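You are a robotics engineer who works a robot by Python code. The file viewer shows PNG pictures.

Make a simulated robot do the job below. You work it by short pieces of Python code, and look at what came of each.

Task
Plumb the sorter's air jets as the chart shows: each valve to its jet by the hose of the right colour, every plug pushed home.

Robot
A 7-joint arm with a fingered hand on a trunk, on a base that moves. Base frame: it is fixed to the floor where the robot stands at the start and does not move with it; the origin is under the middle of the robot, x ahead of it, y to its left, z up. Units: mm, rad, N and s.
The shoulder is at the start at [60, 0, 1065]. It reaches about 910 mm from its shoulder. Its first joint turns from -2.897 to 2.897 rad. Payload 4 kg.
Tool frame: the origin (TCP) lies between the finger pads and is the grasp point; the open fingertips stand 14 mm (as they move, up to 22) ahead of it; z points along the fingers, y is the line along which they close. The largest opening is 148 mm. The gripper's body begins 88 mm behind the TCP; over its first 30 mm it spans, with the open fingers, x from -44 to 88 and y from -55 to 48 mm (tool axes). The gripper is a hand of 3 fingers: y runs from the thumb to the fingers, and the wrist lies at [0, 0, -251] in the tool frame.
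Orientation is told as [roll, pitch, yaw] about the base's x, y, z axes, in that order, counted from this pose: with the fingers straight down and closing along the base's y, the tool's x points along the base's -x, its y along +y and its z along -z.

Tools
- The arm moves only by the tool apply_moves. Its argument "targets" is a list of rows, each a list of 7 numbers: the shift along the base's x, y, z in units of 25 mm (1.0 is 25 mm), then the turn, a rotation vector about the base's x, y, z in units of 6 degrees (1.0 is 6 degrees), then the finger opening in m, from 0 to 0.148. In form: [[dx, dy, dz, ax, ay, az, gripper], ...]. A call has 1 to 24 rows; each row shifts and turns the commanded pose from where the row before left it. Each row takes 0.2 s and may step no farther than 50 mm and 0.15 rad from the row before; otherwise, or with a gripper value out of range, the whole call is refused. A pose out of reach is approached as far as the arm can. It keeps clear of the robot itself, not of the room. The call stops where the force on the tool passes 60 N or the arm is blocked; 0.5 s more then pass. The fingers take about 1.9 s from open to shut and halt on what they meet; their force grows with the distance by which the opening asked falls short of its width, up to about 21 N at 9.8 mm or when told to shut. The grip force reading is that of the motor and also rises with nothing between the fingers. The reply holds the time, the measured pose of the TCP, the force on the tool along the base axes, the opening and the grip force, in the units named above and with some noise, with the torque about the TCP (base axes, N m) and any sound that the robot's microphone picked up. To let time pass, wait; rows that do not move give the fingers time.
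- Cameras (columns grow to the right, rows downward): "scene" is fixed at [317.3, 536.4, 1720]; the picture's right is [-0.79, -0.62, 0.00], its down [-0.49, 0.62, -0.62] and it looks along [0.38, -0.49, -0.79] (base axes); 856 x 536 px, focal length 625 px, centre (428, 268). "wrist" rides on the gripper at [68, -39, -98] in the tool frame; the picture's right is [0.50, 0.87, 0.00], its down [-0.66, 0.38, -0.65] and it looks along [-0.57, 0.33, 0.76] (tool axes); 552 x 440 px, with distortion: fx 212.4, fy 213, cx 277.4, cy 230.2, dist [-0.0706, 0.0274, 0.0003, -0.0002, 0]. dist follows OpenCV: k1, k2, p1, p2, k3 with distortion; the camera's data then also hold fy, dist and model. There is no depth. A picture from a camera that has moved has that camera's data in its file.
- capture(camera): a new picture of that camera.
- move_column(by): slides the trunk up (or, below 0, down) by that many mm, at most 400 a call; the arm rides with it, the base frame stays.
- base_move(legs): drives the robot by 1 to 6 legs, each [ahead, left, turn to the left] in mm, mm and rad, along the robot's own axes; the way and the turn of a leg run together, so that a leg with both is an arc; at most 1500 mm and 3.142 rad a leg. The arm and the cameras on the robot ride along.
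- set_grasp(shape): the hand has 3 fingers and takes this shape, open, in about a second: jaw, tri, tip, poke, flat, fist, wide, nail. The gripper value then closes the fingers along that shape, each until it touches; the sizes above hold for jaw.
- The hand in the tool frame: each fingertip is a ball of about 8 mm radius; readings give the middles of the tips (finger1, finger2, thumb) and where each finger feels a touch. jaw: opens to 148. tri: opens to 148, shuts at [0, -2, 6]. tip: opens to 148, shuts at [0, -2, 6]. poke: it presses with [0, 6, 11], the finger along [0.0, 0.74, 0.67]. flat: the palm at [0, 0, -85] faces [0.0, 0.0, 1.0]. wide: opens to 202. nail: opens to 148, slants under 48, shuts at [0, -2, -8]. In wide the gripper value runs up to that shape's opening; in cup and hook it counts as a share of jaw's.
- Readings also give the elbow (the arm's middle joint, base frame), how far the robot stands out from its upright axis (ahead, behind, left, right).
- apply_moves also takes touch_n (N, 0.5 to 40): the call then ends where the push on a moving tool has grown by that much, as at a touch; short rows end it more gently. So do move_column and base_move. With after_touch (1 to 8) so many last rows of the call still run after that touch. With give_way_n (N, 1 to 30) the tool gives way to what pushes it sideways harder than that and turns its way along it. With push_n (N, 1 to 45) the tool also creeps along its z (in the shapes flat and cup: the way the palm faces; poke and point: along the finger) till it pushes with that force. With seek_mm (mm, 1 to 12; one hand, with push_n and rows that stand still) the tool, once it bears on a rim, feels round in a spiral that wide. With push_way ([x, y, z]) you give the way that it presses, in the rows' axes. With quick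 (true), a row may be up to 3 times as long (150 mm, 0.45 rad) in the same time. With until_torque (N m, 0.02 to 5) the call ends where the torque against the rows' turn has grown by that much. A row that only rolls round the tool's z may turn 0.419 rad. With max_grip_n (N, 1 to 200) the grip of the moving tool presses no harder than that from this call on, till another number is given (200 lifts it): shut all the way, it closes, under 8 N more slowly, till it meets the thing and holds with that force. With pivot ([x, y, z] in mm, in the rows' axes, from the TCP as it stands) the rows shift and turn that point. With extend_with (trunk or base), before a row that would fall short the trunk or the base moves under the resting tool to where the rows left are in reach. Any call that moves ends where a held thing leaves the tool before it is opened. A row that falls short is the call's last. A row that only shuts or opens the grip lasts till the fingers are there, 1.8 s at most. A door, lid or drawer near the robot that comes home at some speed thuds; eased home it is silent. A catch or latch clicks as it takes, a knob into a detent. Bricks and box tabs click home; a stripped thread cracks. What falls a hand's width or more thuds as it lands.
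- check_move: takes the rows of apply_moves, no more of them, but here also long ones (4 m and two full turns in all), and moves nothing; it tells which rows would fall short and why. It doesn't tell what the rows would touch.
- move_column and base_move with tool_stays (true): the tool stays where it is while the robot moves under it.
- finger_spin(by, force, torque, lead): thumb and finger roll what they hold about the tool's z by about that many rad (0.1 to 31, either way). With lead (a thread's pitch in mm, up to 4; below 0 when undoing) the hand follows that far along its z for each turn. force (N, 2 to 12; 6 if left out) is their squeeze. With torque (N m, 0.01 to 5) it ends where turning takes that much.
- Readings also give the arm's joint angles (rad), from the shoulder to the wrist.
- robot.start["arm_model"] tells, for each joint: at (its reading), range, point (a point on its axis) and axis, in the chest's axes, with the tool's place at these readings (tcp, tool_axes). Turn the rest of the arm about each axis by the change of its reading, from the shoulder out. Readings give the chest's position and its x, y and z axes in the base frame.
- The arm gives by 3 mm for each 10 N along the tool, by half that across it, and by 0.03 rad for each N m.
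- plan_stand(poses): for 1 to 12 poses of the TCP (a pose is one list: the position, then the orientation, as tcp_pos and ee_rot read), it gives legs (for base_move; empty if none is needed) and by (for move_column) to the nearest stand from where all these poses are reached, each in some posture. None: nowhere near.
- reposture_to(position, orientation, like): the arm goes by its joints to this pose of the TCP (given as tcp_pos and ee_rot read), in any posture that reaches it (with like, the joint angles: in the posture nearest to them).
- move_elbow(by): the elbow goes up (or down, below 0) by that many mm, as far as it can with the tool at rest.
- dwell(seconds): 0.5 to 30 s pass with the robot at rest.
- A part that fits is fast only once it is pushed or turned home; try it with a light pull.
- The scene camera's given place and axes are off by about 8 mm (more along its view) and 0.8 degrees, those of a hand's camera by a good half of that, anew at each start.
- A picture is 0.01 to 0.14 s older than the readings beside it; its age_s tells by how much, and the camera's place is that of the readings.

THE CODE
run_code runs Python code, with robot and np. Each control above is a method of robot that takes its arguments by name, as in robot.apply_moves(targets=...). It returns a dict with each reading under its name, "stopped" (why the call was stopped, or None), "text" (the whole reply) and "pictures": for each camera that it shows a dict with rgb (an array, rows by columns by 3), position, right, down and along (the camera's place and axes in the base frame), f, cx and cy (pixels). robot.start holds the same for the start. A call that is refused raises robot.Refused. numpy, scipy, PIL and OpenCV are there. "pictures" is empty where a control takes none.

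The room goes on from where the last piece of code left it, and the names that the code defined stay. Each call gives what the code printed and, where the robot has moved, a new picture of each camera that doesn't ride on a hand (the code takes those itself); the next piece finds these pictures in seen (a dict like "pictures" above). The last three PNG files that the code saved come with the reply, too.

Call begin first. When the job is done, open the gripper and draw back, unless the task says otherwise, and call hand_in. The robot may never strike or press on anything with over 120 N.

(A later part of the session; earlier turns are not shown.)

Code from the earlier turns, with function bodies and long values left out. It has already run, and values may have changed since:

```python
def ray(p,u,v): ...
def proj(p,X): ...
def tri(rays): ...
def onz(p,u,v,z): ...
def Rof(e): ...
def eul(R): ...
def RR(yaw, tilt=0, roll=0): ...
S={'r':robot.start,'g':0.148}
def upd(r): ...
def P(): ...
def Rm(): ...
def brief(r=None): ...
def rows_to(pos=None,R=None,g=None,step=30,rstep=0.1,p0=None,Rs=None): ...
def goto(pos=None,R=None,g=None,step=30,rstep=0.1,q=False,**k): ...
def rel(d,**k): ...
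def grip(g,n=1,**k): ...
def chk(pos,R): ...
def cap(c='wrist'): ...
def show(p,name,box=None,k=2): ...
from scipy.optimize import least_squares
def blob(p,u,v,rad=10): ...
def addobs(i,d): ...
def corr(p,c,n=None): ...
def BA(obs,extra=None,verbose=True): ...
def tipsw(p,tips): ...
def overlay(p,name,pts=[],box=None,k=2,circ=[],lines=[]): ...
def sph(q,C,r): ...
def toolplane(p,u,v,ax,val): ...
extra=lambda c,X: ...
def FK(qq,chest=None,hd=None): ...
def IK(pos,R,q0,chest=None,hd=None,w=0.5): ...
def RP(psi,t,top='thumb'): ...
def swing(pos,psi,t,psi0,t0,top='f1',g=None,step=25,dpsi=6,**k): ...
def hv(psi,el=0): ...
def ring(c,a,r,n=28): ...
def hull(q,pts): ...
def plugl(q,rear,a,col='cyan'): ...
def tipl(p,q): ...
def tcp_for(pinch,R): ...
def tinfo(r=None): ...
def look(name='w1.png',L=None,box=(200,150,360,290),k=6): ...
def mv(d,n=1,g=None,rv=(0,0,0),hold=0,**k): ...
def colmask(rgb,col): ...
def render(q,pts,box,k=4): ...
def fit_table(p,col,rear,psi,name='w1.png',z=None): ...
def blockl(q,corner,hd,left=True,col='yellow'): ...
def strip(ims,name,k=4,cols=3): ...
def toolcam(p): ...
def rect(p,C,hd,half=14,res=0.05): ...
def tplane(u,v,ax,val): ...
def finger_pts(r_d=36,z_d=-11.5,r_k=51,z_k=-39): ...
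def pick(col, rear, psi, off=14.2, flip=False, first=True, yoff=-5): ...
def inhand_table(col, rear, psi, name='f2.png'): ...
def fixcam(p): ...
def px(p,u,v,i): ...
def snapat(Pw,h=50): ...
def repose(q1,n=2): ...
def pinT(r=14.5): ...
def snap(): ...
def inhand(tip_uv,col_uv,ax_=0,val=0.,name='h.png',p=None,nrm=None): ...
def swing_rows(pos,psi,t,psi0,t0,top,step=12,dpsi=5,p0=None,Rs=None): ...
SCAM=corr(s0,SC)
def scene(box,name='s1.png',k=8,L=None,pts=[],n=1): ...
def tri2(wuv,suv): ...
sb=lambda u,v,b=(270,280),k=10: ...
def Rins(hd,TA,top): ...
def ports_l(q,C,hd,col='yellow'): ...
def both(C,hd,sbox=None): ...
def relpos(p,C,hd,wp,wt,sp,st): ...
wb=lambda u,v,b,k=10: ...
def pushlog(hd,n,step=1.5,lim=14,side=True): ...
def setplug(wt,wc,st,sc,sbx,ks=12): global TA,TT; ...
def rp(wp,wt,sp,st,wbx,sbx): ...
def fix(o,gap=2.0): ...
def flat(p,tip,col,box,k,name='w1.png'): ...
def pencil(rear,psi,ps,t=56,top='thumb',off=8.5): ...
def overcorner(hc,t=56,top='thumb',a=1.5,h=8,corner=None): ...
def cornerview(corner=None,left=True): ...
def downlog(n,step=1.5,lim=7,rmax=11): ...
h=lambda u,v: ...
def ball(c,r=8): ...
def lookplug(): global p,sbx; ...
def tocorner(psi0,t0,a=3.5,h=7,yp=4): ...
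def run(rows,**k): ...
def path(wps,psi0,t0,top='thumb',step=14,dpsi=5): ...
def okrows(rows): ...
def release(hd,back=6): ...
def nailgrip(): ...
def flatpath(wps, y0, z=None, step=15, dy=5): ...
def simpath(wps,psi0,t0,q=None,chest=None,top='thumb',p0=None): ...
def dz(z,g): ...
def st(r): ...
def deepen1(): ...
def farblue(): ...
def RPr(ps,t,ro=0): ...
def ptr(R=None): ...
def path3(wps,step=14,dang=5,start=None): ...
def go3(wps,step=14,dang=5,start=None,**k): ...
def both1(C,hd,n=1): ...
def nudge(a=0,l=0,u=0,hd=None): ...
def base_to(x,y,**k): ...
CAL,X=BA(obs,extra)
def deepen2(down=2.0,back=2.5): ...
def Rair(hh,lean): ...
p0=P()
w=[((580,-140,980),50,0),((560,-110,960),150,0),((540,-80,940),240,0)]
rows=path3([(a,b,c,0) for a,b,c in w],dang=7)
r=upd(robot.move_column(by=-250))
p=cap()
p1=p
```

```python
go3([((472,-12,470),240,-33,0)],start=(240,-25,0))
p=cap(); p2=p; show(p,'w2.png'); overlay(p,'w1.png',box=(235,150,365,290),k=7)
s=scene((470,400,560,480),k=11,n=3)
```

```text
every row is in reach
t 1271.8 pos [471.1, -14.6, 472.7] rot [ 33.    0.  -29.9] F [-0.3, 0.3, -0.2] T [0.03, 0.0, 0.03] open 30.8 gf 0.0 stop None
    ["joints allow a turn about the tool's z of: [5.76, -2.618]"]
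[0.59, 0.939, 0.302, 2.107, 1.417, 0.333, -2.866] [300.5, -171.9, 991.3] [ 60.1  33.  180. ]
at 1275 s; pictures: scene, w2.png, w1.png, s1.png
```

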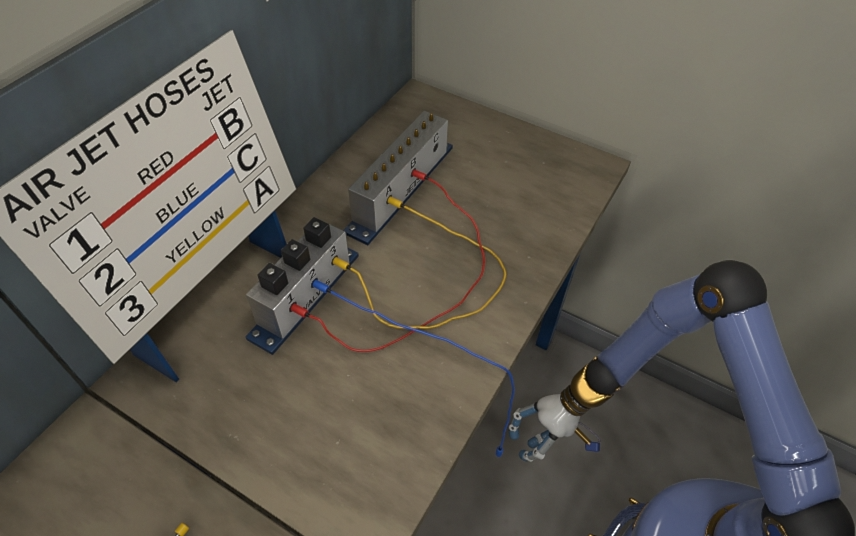

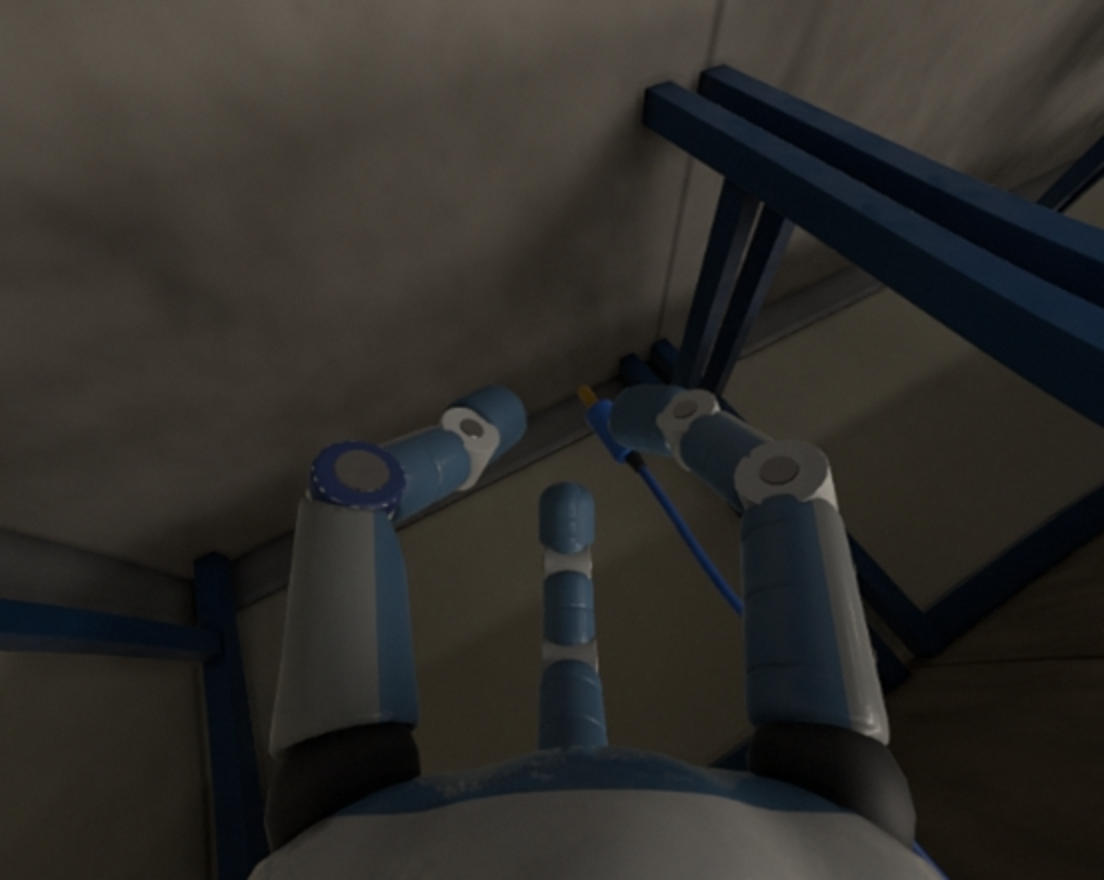

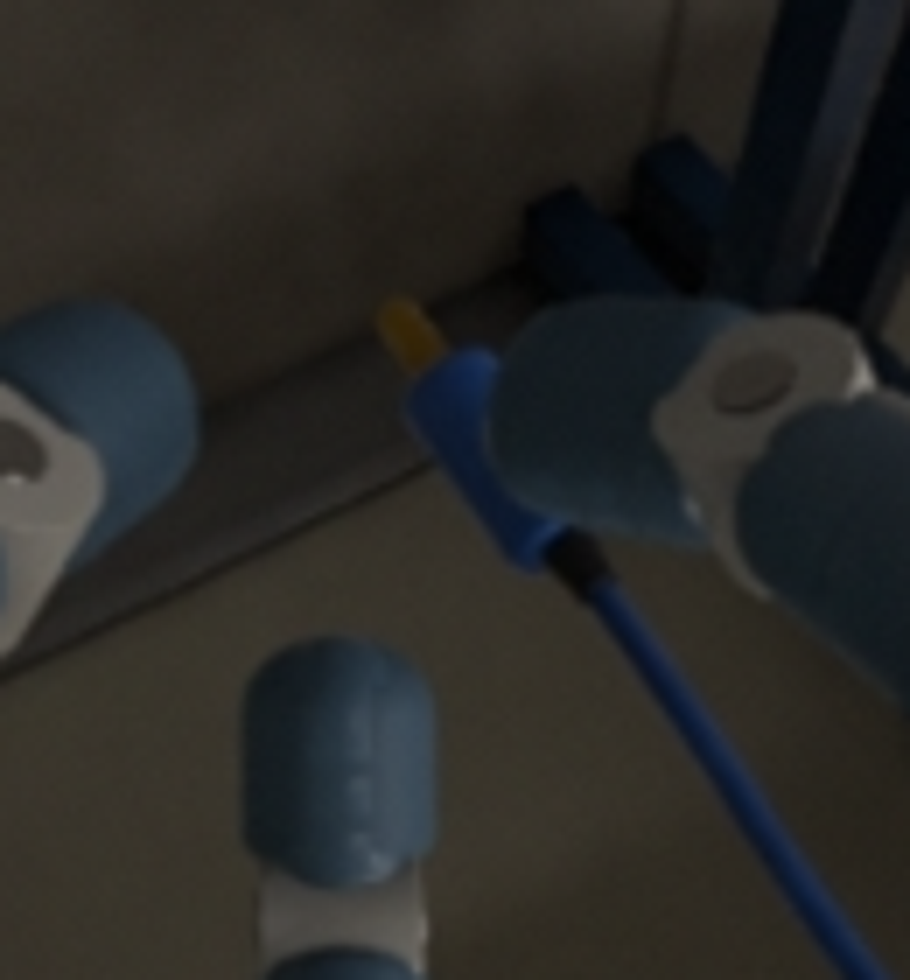

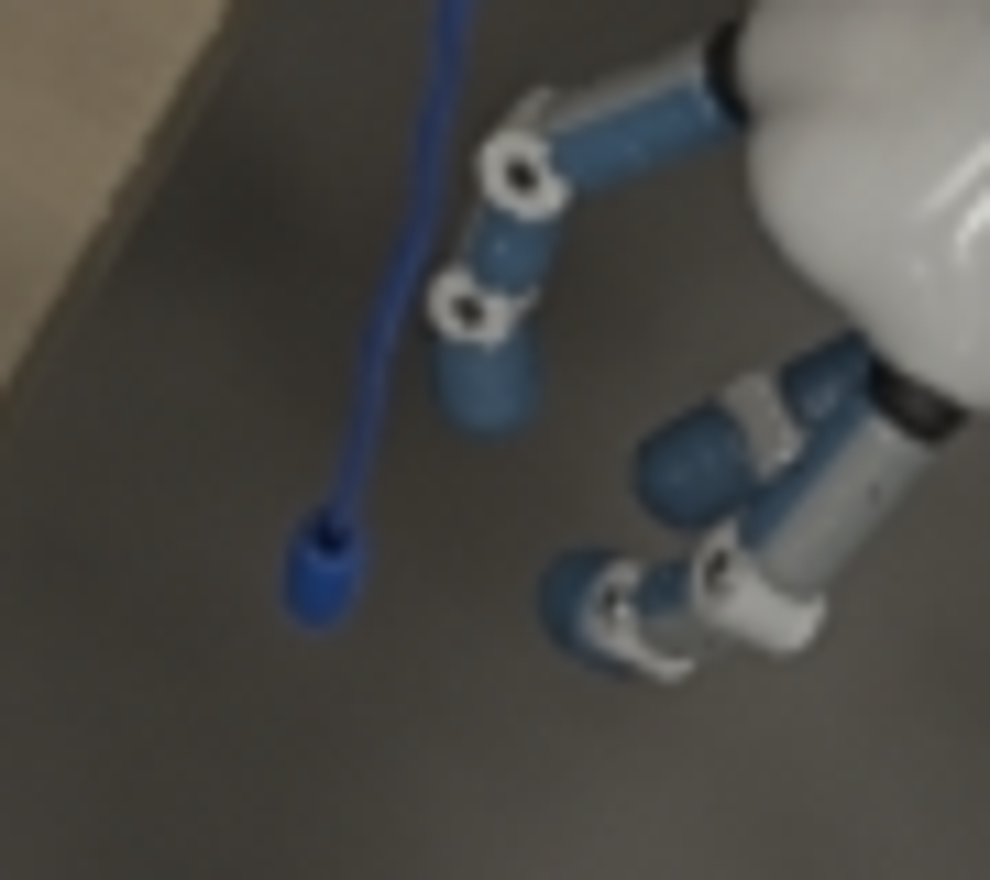

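```python
go3([((492,-38,466),240,-33,0)],start=(240,-33,0))
mv([0,0,0],2)
p3=cap(); overlay(p3,'w1.png',box=(265,140,395,280),k=7)
overlay(p1,'w2.png',box=(265,150,325,210),k=14)
```

```text
every row is in reach
t 1279.0 pos [492.2, -36.4, 465.2] rot [ 33.1  -0.1 -30. ] F [0.1, 0.4, -0.3] T [0.0, 0.0, 0.04] open 30.8 gf 0.1 stop None
    ["joints allow a turn about the tool's z of: [5.76, -2.443]"]
[0.543, 0.967, 0.216, 1.998, 1.276, 0.415, -2.714] [313.7, -165.2, 980.6] [ 59.9  33.1 179.8]
t 1279.7 pos [492.4, -36.9, 464.7] rot [ 33.1  -0.1 -30.1] F [0.9, 1.0, -0.1] T [0.04, -0.05, 0.01] open 30.8 gf 0.0 stop None
    ['mean force: [0.24, 0.03, 0.0]', "joints allow a turn about the tool's z of: [5.76, -2.443]"]
tips [[20.2, 11.8, 5.6], [-20.8, 11.8, 5.4], [0.2, -24.3, 6.5]] touch None meanF [0.24, 0.03, 0.0]
at 1281 s; pictures: scene, w1.png, w2.png
```

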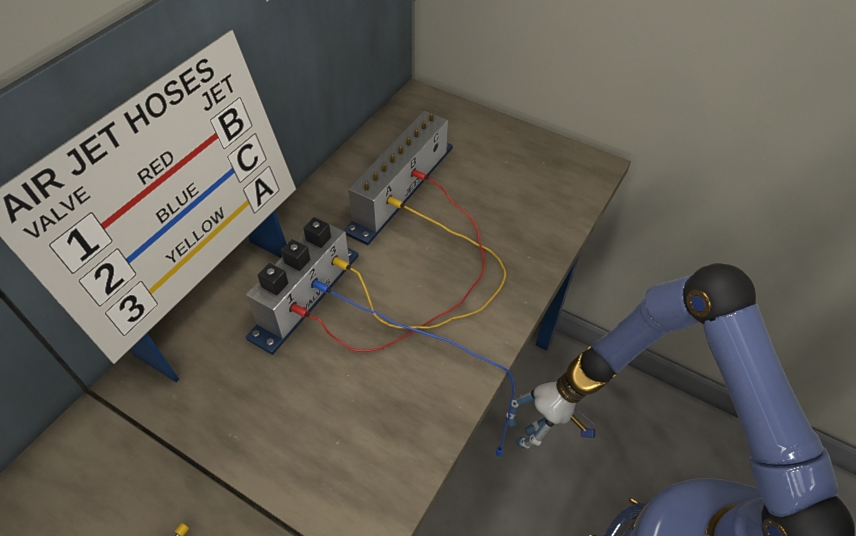

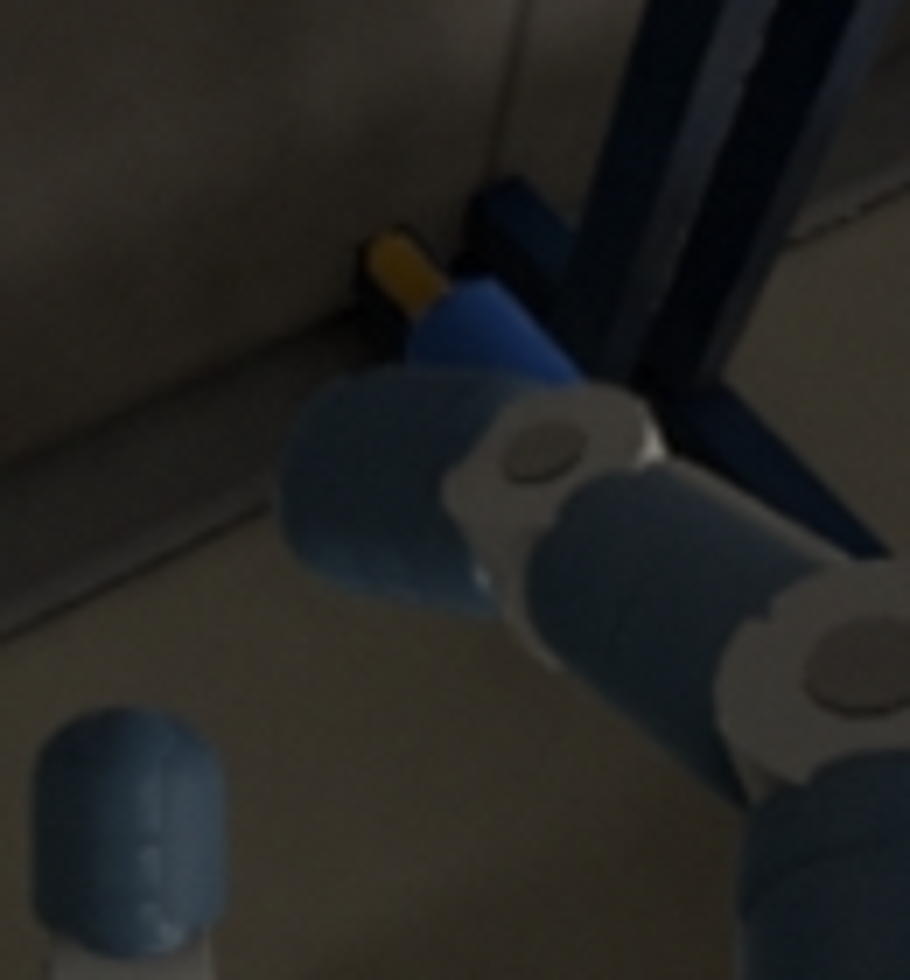

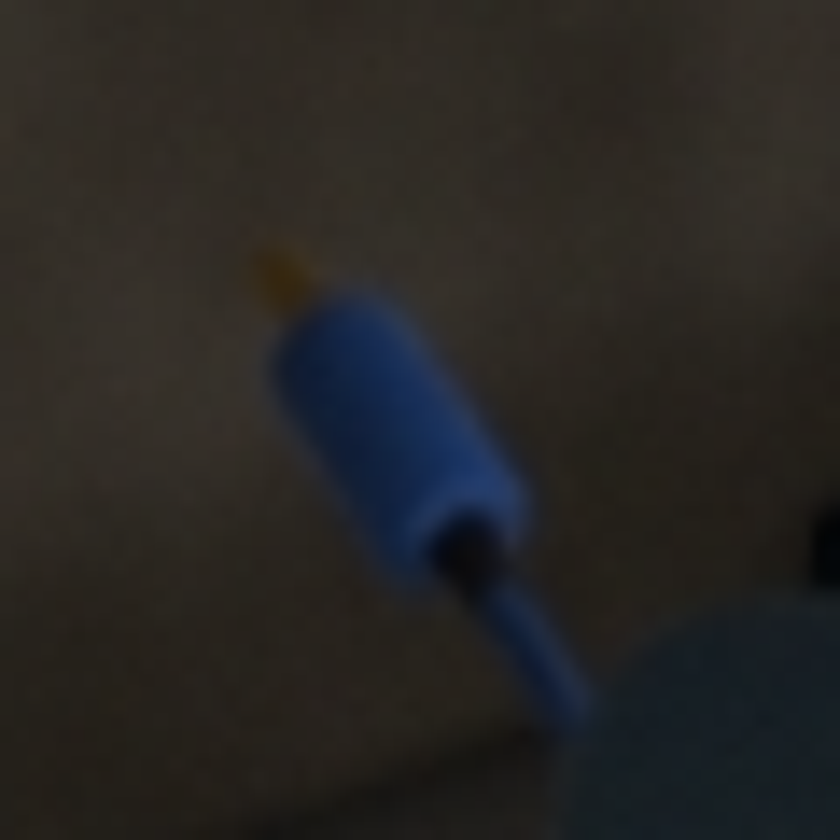

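```python
Q=[corr(fixcam(x),CAL) for x in (p1,p2,p3)]
tips=[wb(272,262,(265,150),14),wb(397,312,(235,150),7),wb(386,246,(265,140),7)]
cols=[wb(495,592,(265,150),14),wb(597,590,(235,150),7)]
T,e=tri([ray(q,*u) for q,u in zip(Q,tips)]); print('tip',T,e)
Cc,e=tri([ray(q,*u) for q,u in zip(Q,cols)]); print('col',Cc,e)
Cs,e=tri([ray(Q[1],*cols[1]),ray(SCAM,*wb(337,520,(470,400),11))]); print('col with scene',Cs,e)
print(np.linalg.norm(T-Cc),(T-Cc)/np.linalg.norm(T-Cc))
# fit a rigid plug (length 49) to all
def res(x):
    a=np.array([x[3],x[4],-1]); a/=np.linalg.norm(a); t=x[:3]; c=t-49*a
    r=[proj(q,t)-u for q,u in zip(Q,tips)]+[proj(q,c)-u for q,u in zip(Q,cols)]
    r+=[0.7*(proj(SCAM,t-42*a)-wb(329,545,(470,400),11)),0.7*(proj(SCAM,t-13.5*a)-wb(318,598,(470,400),11))]
    return np.concatenate(r)
o=least_squares(res,np.r_[T,0,0]); print(o.x,o.fun.round(1))
ba=np.array([o.x[3],o.x[4],-1]); ba/=np.linalg.norm(ba); brear=o.x[:3]-42*ba; print('rear',brear,'axis',ba)
overlay(p2,'w1.png',lines=plugl(Q[1],brear,ba),box=(235,150,365,290),k=7)
s=scene((470,400,560,480),k=11,L=plugl(SCAM,brear,ba))
```

```text
tip [504.23  24.38 421.88] [0.3, 0.7, 0.4]
col [503.21  23.69 470.73] [0.1, 0.1]
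col with scene [509.36  26.08 468.75] [1.0, 1.0]
48.858681687643205 [ 0.02  0.01 -1.  ]
[507.01  26.32 419.53  -0.     0.01] [ 0.8  0.4 -0.6 -0.4  0.   0.3  0.4  0.9 -0.3 -0.5  0.9  0.1  0.5  0.5]
rear [507.21  26.01 461.53] axis [-0.    0.01 -1.  ]
at 1284 s; pictures: w1.png, s1.png
```

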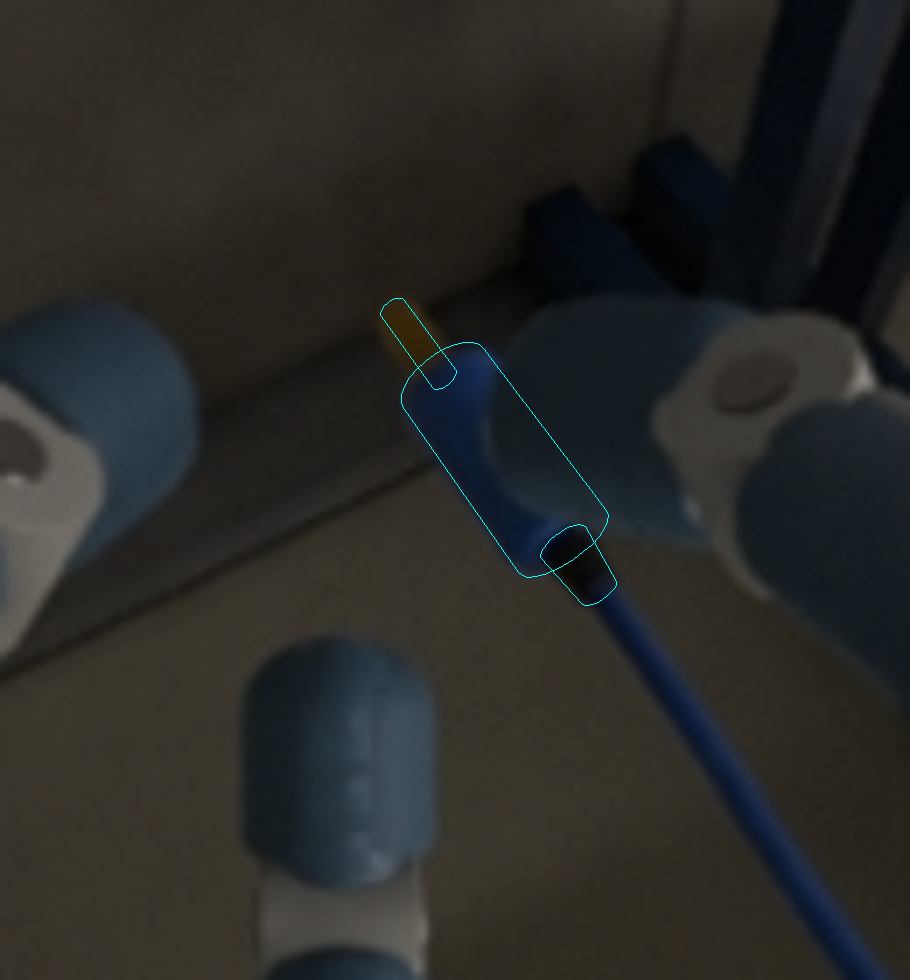

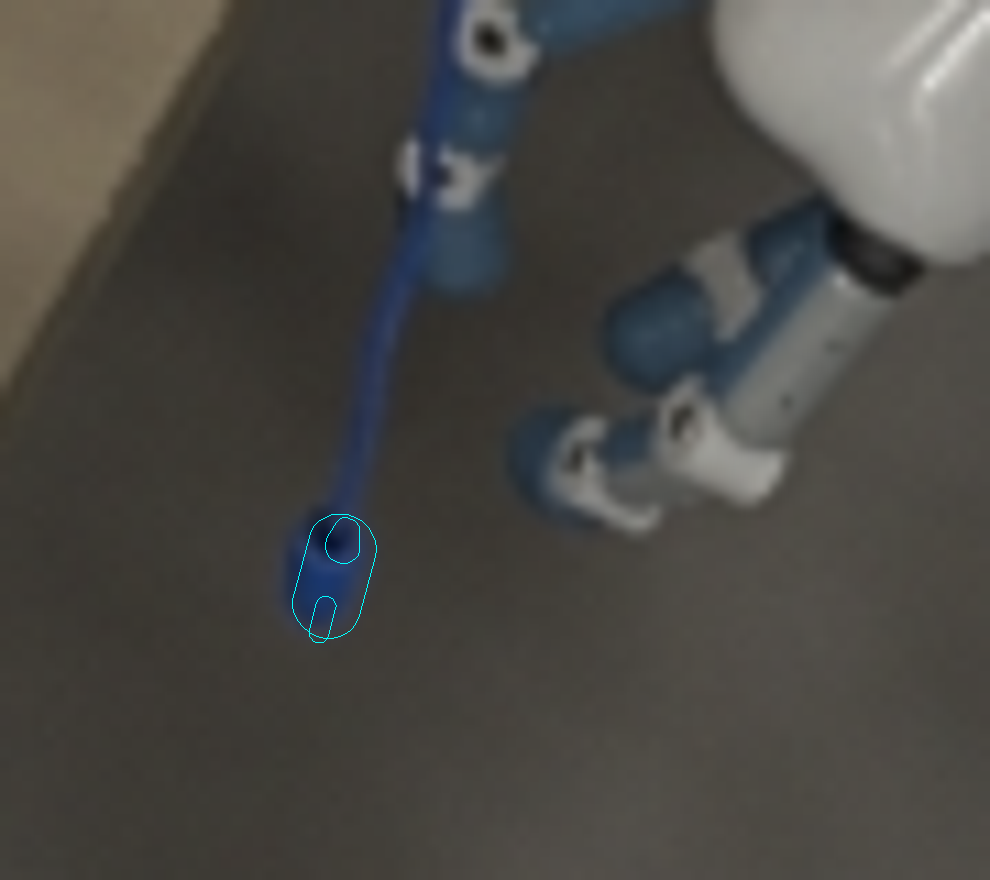

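```python
brear=np.array([505,24.8,462.8]); ba=np.array([0,0,-1.])
Rg=Rair(60,33)
def airtg(): return brear+10.5*ba-Rg@np.array([0,-2.5,5.6])
tg=airtg(); print(tg)
goto(tg-45*hv(60),Rg,g=0.036,step=10)
goto(tg-22*hv(60),Rg,step=6); mv([0,0,0],3); print(S['r']['joint angles'])
def airlook():
    global p,sb
    p=cap(); q=corr(fixcam(p),CAL); p2=dict(p); p2['rgb']=(255*(p['rgb']/255.)**.7).astype(np.uint8)
    overlay(p2,'w1.png',lines=plugl(q,brear,ba),box=(225,160,355,300),k=7)
    tips=[P()+Rm()@np.array(t) for t in S['r']['fingertips']]
    c=proj(SCAM,P()).astype(int); sb=(c[0]-40,c[1]-40,c[0]+40,c[1]+30); print(sb)
    th=np.linspace(0,2*np.pi,25)[:,None]
    L=[(proj(SCAM,t+8*(np.cos(th)*SCAM['right']+np.sin(th)*SCAM['down'])),'yellow') for t in tips]
    scene(sb,k=13,L=L+plugl(SCAM,brear,ba),n=2)
airlook()
```

```text
[504.52  23.97 458.36]
t 1287.4 pos [481.5, -16.2, 457.3] rot [ 33.1  -0.2 -30.1] F [-0.4, 0.3, 0.8] T [-0.03, -0.01, 0.01] open 34.1 gf 0.1 stop None
    ["joints allow a turn about the tool's z of: [5.76, -2.618]"]
t 1289.2 pos [493.8, 5.5, 459.6] rot [ 32.5   0.1 -30.1] F [-0.6, -0.4, 0.4] T [-0.01, 0.03, -0.01] open 34.1 gf 0.1 stop None
    ["joints allow a turn about the tool's z of: [5.76, -2.618]"]
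t 1290.2 pos [493.8, 5.4, 459.5] rot [ 32.5   0.1 -30.1] F [-0.2, 0.6, 0.8] T [0.01, 0.02, -0.03] open 34.1 gf 0.1 stop None
    ['mean force: [0.36, 0.2, 0.08]', "joints allow a turn about the tool's z of: [5.76, -2.618]"]
tips [[21.6, 13.1, 6.1], [-21.6, 12.6, 5.3], [0.6, -26.0, 6.3]] touch None meanF [0.36, 0.2, 0.08]
[0.525, 0.99, 0.319, 2.026, 1.398, 0.3, -2.786]
(np.int64(471), np.int64(406), np.int64(551), np.int64(476))
at 1293 s; pictures: scene, w1.png, s1.png
```

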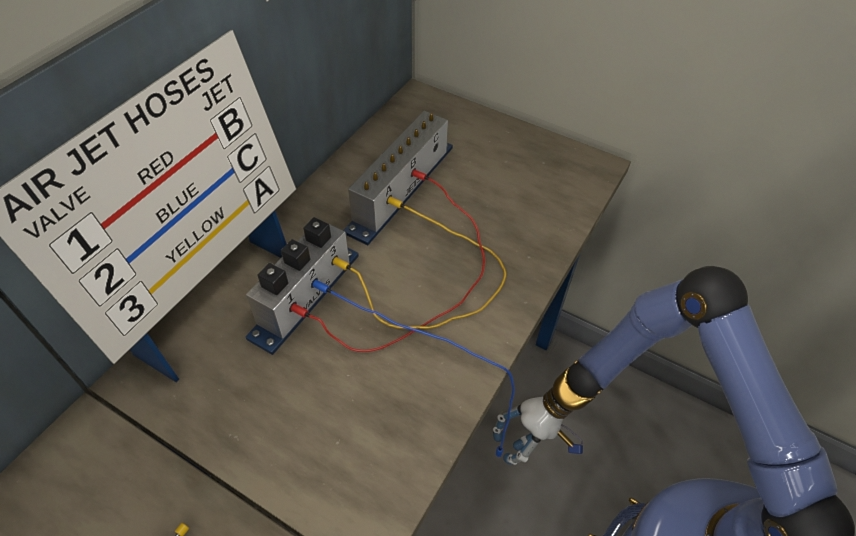

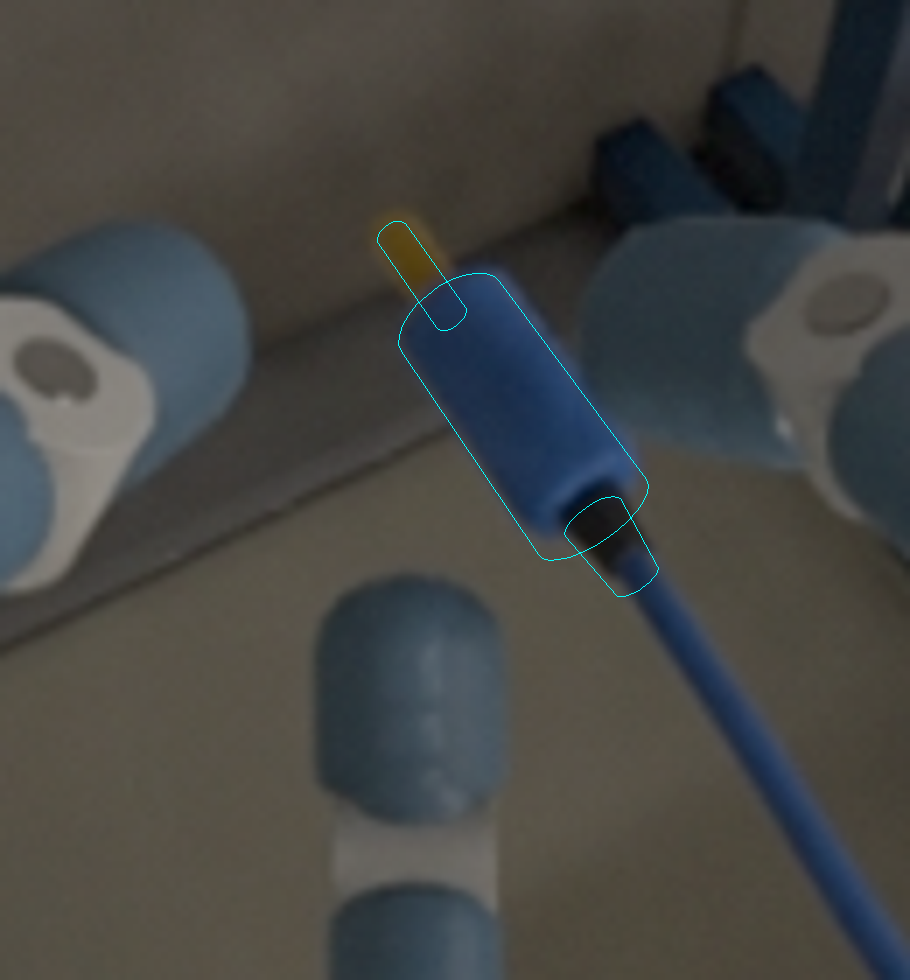

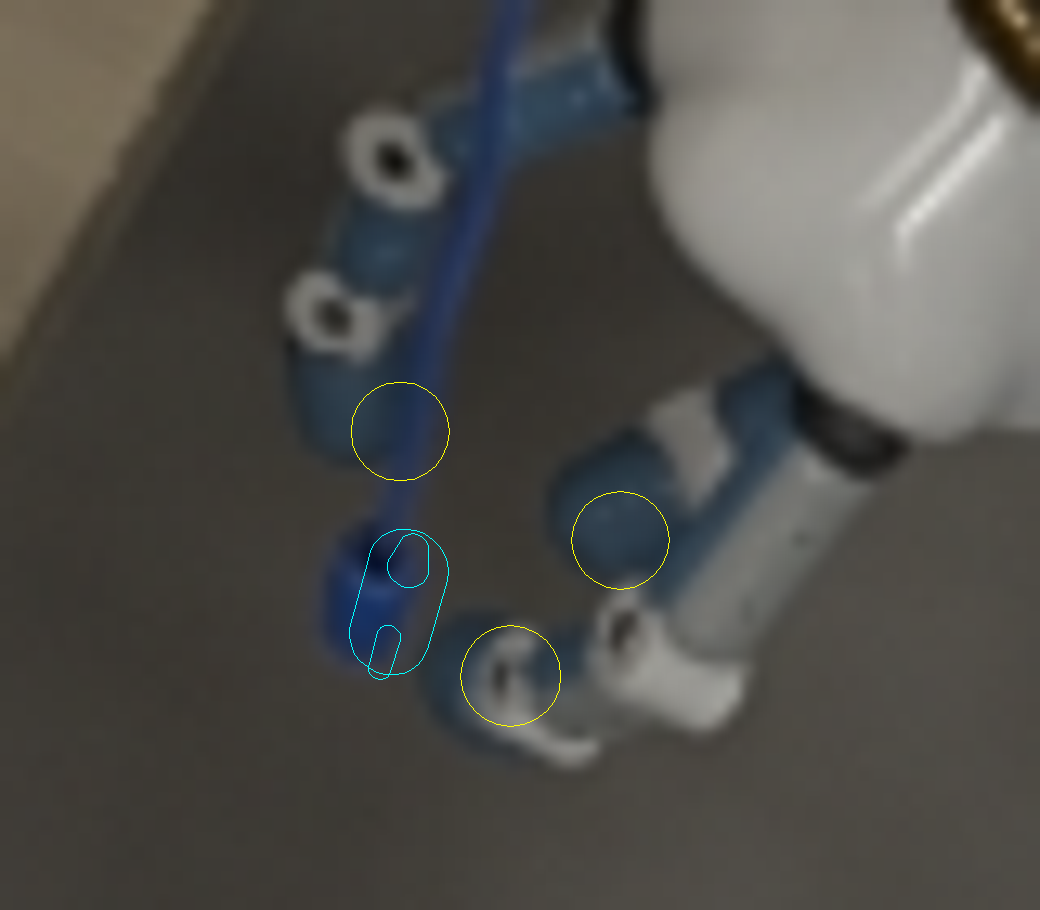

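```python
def airfit(wt,wc,sr,sf,so=(31,10)):
    global brear,ba
    q=corr(fixcam(p),CAL); so=np.array(so)/13
    def res(x):
        a=np.array([x[3],x[4],-1]); a/=np.linalg.norm(a); t=x[:3]
        r=[proj(q,t)-wb(*wt,(225,160),7),proj(q,t-48.5*a)-wb(*wc,(225,160),7),
           proj(SCAM,t-41.5*a)-so-wb(*sr,sb,13),proj(SCAM,t-13.5*a)-so-wb(*sf,sb,13),10*x[3:]]
        return np.concatenate(r)
    o=least_squares(res,np.r_[brear+42*ba,0,0]); print(o.fun.round(1))
    ba=np.array([o.x[3],o.x[4],-1]); ba/=np.linalg.norm(ba); brear=o.x[:3]-41.5*ba
    print('rear',brear,'axis',ba,'pinch point in tool',(brear+10.5*ba-P())@Rm())
airfit((398,233),(625,555),(378,565),(362,625))
tg=airtg(); print(tg-P())
mv(tg-P()-8*hv(60),4,hold=3)
mv(tg-P(),3,hold=3,g=0.03)
airlook(); print((brear+10.5*ba-P())@Rm())
```

```text
[-0.3 -0.2  0.1  0.3  0.3 -0.  -0.6  0.4  0.4  0.2]
rear [503.89  24.76 461.57] axis [ 0.04  0.02 -1.  ] pinch point in tool [ 0.69 14.25 19.05]
[10.07 18.78 -2.36]
t 1296.8 pos [501.1, 18.5, 455.9] rot [ 32.5   0.1 -30.1] F [-0.3, -0.1, 0.3] T [0.01, 0.0, 0.03] open 34.1 gf 0.1 stop None
    ['mean force: [-0.05, -0.06, -0.01]', "joints allow a turn about the tool's z of: [5.76, -2.793]"]
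tips [[21.6, 13.1, 6.1], [-21.6, 12.6, 5.3], [0.6, -26.0, 6.3]] touch None meanF [-0.05, -0.06, -0.01]
t 1298.5 pos [503.1, 24.4, 457.1] rot [ 32.5   0.1 -30.1] F [0.1, -1.3, -0.2] T [-0.03, -0.01, -0.04] open 28.7 gf 0.0 stop None
    ['mean force: [-0.01, 0.09, 0.15]', "joints allow a turn about the tool's z of: [5.76, -2.793]"]
tips [[19.9, 10.5, 6.1], [-20.0, 12.6, 6.0], [-0.4, -22.5, 5.5]] touch None meanF [-0.01, 0.09, 0.15]
(np.int64(462), np.int64(410), np.int64(542), np.int64(480))
[-0.78 -2.26  5.69]
at 1301 s; pictures: scene, w1.png, s1.png
```

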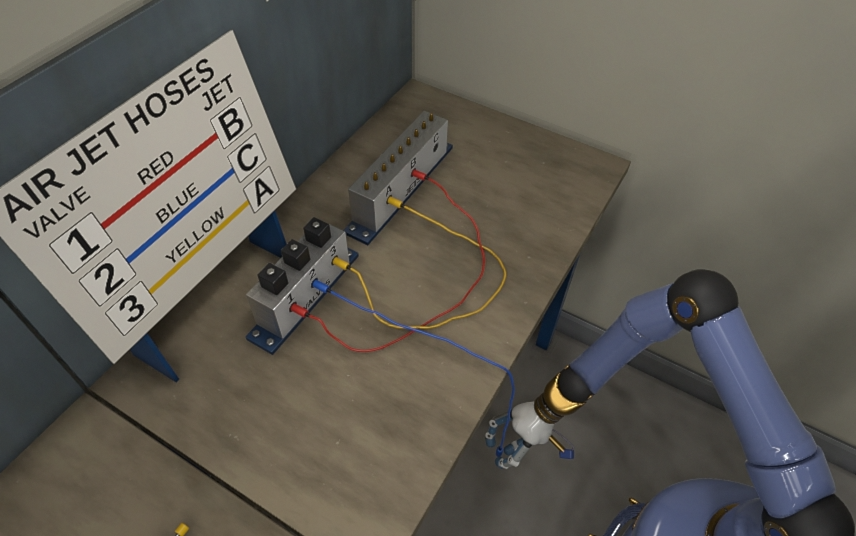

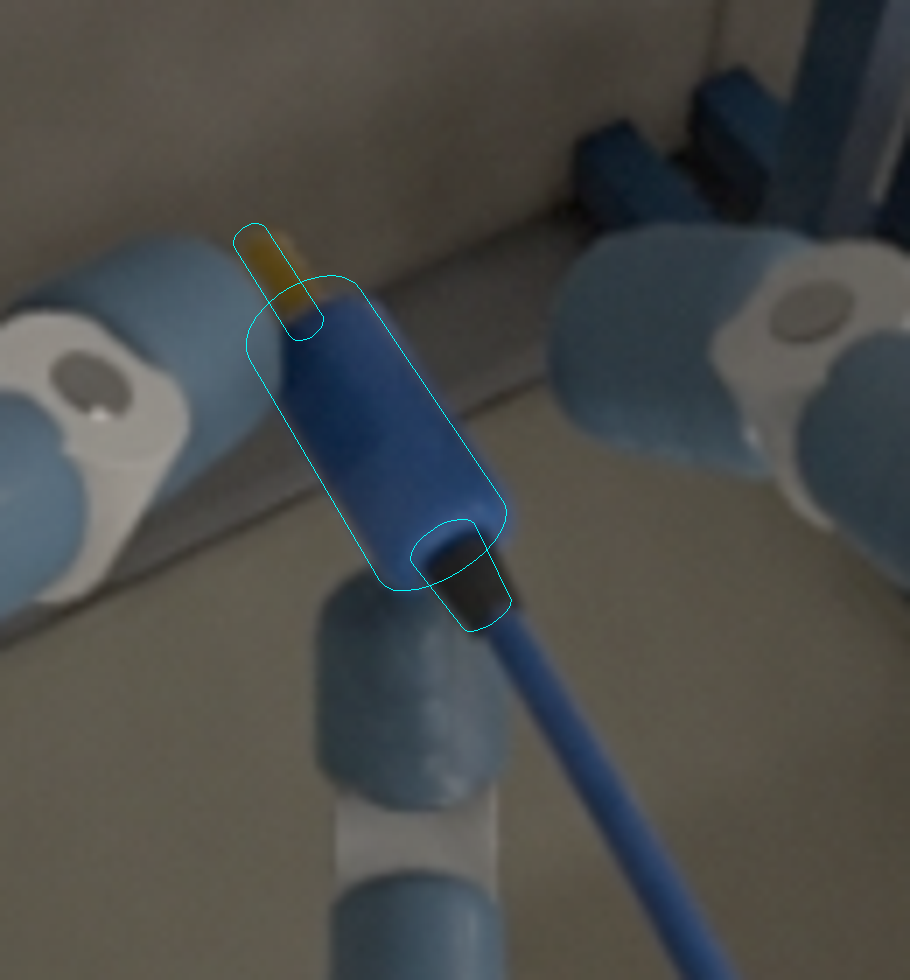

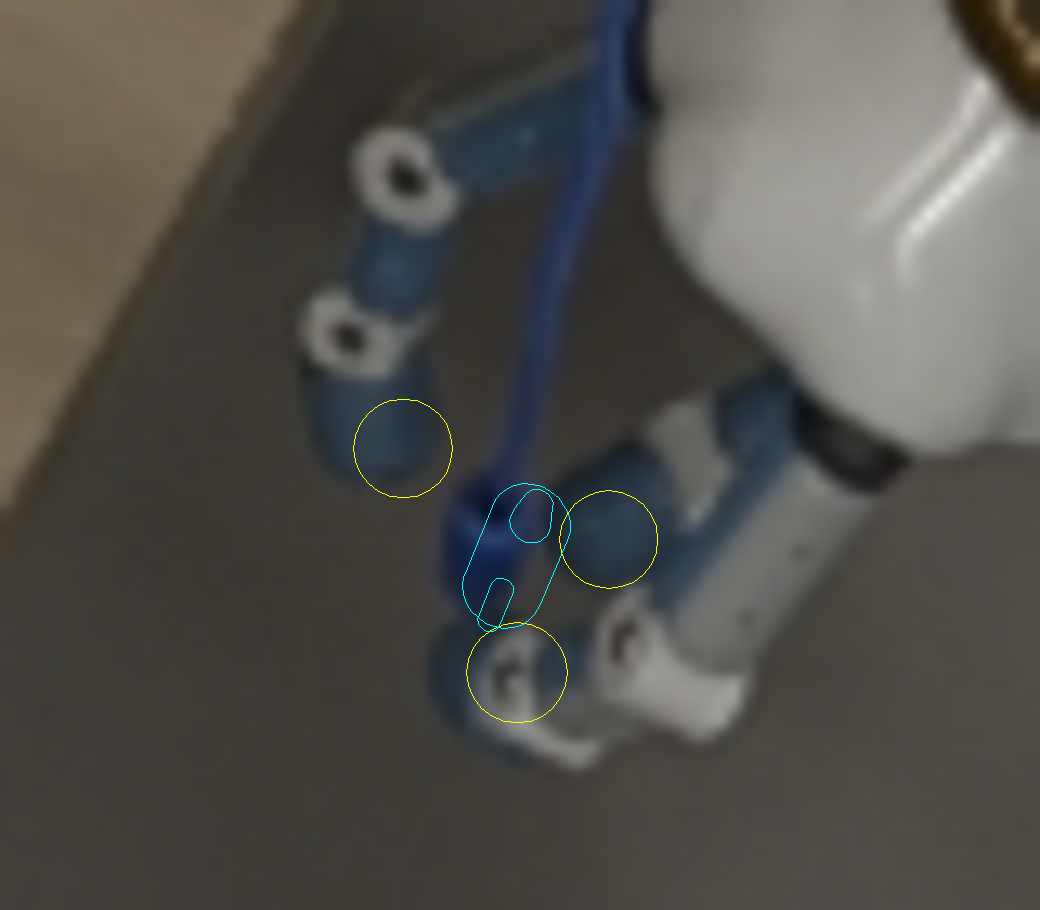

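```python
airfit((268,245),(500,625),(495,515),(480,577))
tg=brear+10.5*ba-Rm()@np.array([0,-0.5,5.6]); print(tg-P())
mv(tg-P(),2,hold=2)
ims=[snap()]
r=run([dz(0,.022)]*3,max_grip_n=5); st(r); ims.append(snap())
r=run([dz(0,0)]*4,max_grip_n=5); st(r); ims.append(snap())
r=run([dz(0,0)]*4,max_grip_n=8); st(r); ims.append(snap())
strip([(255*(i/255.)**.7).astype(np.uint8) for i in ims],'w2.png',k=4,cols=2)
```

```text
[-0.1 -0.1  0.1 -0.   0.2 -0.4 -0.3  0.2  0.1  0.2]
rear [503.98  25.4  463.89] axis [ 0.01  0.02 -1.  ] pinch point in tool [-0.21 -0.69  3.95]
[-0.35 -1.01  1.28]
t 1304.5 pos [503.1, 23.7, 458.3] rot [ 32.5   0.1 -30.1] F [-0.3, 0.0, 0.6] T [-0.01, 0.01, -0.01] open 28.7 gf 0.1 stop None
    ['mean force: [0.29, -0.15, -0.01]', "joints allow a turn about the tool's z of: [5.76, -2.793]"]
tips [[19.9, 10.5, 6.1], [-20.0, 12.6, 6.0], [-0.4, -22.5, 5.5]] touch None meanF [0.29, -0.15, -0.01]
[503.1, 23.8, 458.2] F [0.18, 0.06, 0.13] op 20.9 gf 0.1 [[16.4, 9.3, 5.4], [-15.8, 8.3, 7.1], [-0.4, -19.8, 5.9]] None None
[503.1, 23.8, 458.3] F [-0.07, 0.18, 0.22] op 10.2 gf 4.9 [[12.9, 5.2, 5.6], [-11.0, 6.3, 5.8], [0.7, -12.8, 5.9]] [[7.2, 4.0, 4.9], [-6.3, 4.5, 5.4], [0.2, -6.6, 7.6]] None
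[503.1, 23.8, 458.3] F [-0.12, -0.1, 0.2] op 11.0 gf 7.8 [[12.6, 5.9, 5.0], [-11.0, 6.3, 5.8], [0.4, -11.7, 5.1]] [[6.9, 4.1, 5.3], [-6.2, 3.7, 5.1], [0.6, -6.8, 6.6]] None
at 1310 s; pictures: scene, w2.png
```

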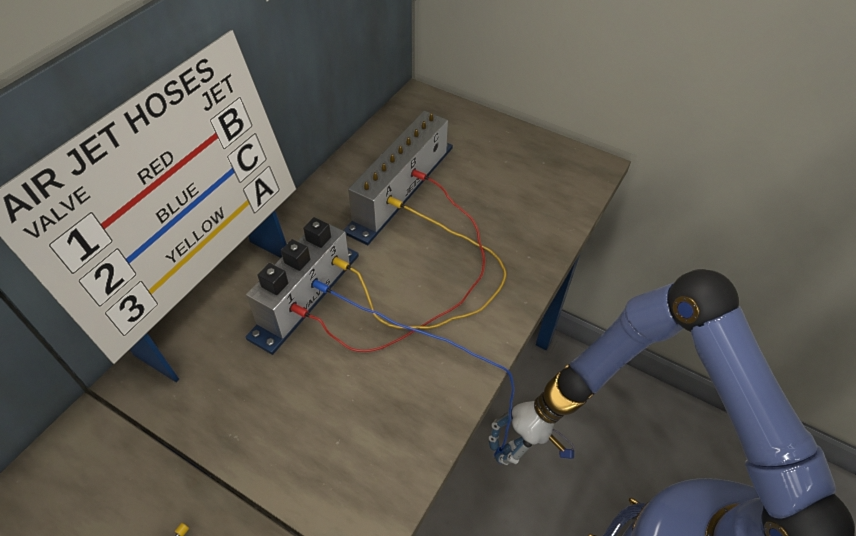

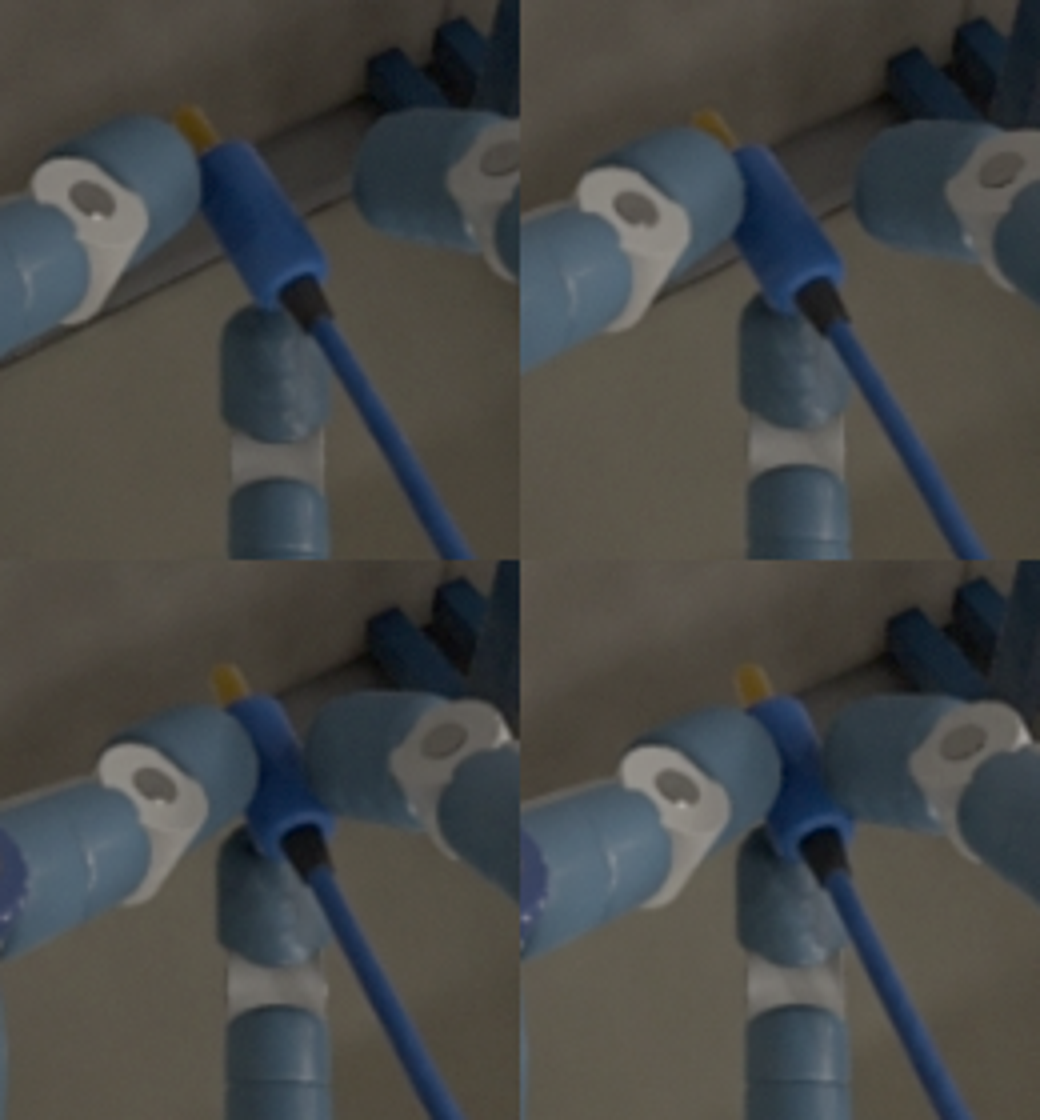

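```python
go3([((492,14,490),240,-30,0),((455,-10,580),240,-20,0)],start=(240,-32.5,0),max_grip_n=6,step=12); tinfo()
i0=snap()
r=upd(robot.move_column(by=120)); brief(r); tinfo()
p=cap(); show(p,'w1.png')
```

```text
every row is in reach
t 1312.5 pos [455.0, -11.0, 579.6] rot [ 20.3   0.2 -30.1] F [0.0, -0.1, -1.5] T [-0.02, 0.01, 0.01] open 11.8 gf 6.2 stop None
    ['touch: [[7.4, 3.6, 5.5], [-6.0, 3.6, 4.6], [-0.6, -5.8, 6.8]]', "joints allow a turn about the tool's z of: [5.411, -2.793]"]
[0.14, 0.513, -0.054, 2.203, 0.895, 0.471, -2.053] [250.2, -47.6, 1094.8] [  60.5   20.3 -179.3]
tips [[12.1, 6.9, 5.8], [-11.0, 6.3, 5.8], [0.4, -11.7, 5.1]] touch [[7.4, 3.6, 5.5], [-6.0, 3.6, 4.6], [-0.6, -5.8, 6.8]] meanF None
t 1314.5 pos [455.5, -10.9, 699.7] rot [ 20.3   0.3 -30. ] F [-0.3, 0.3, -0.8] T [-0.01, 0.03, 0.03] open 11.4 gf 5.5 stop None
    ['touch: [[6.9, 4.6, 4.8], [-6.7, 3.9, 4.8], [-0.5, -5.8, 6.4]]']
tips [[12.1, 6.9, 5.8], [-11.0, 6.3, 5.8], [0.4, -11.7, 5.1]] touch [[6.9, 4.6, 4.8], [-6.7, 3.9, 4.8], [-0.5, -5.8, 6.4]] meanF None
at 1315 s; pictures: scene, w1.png
```

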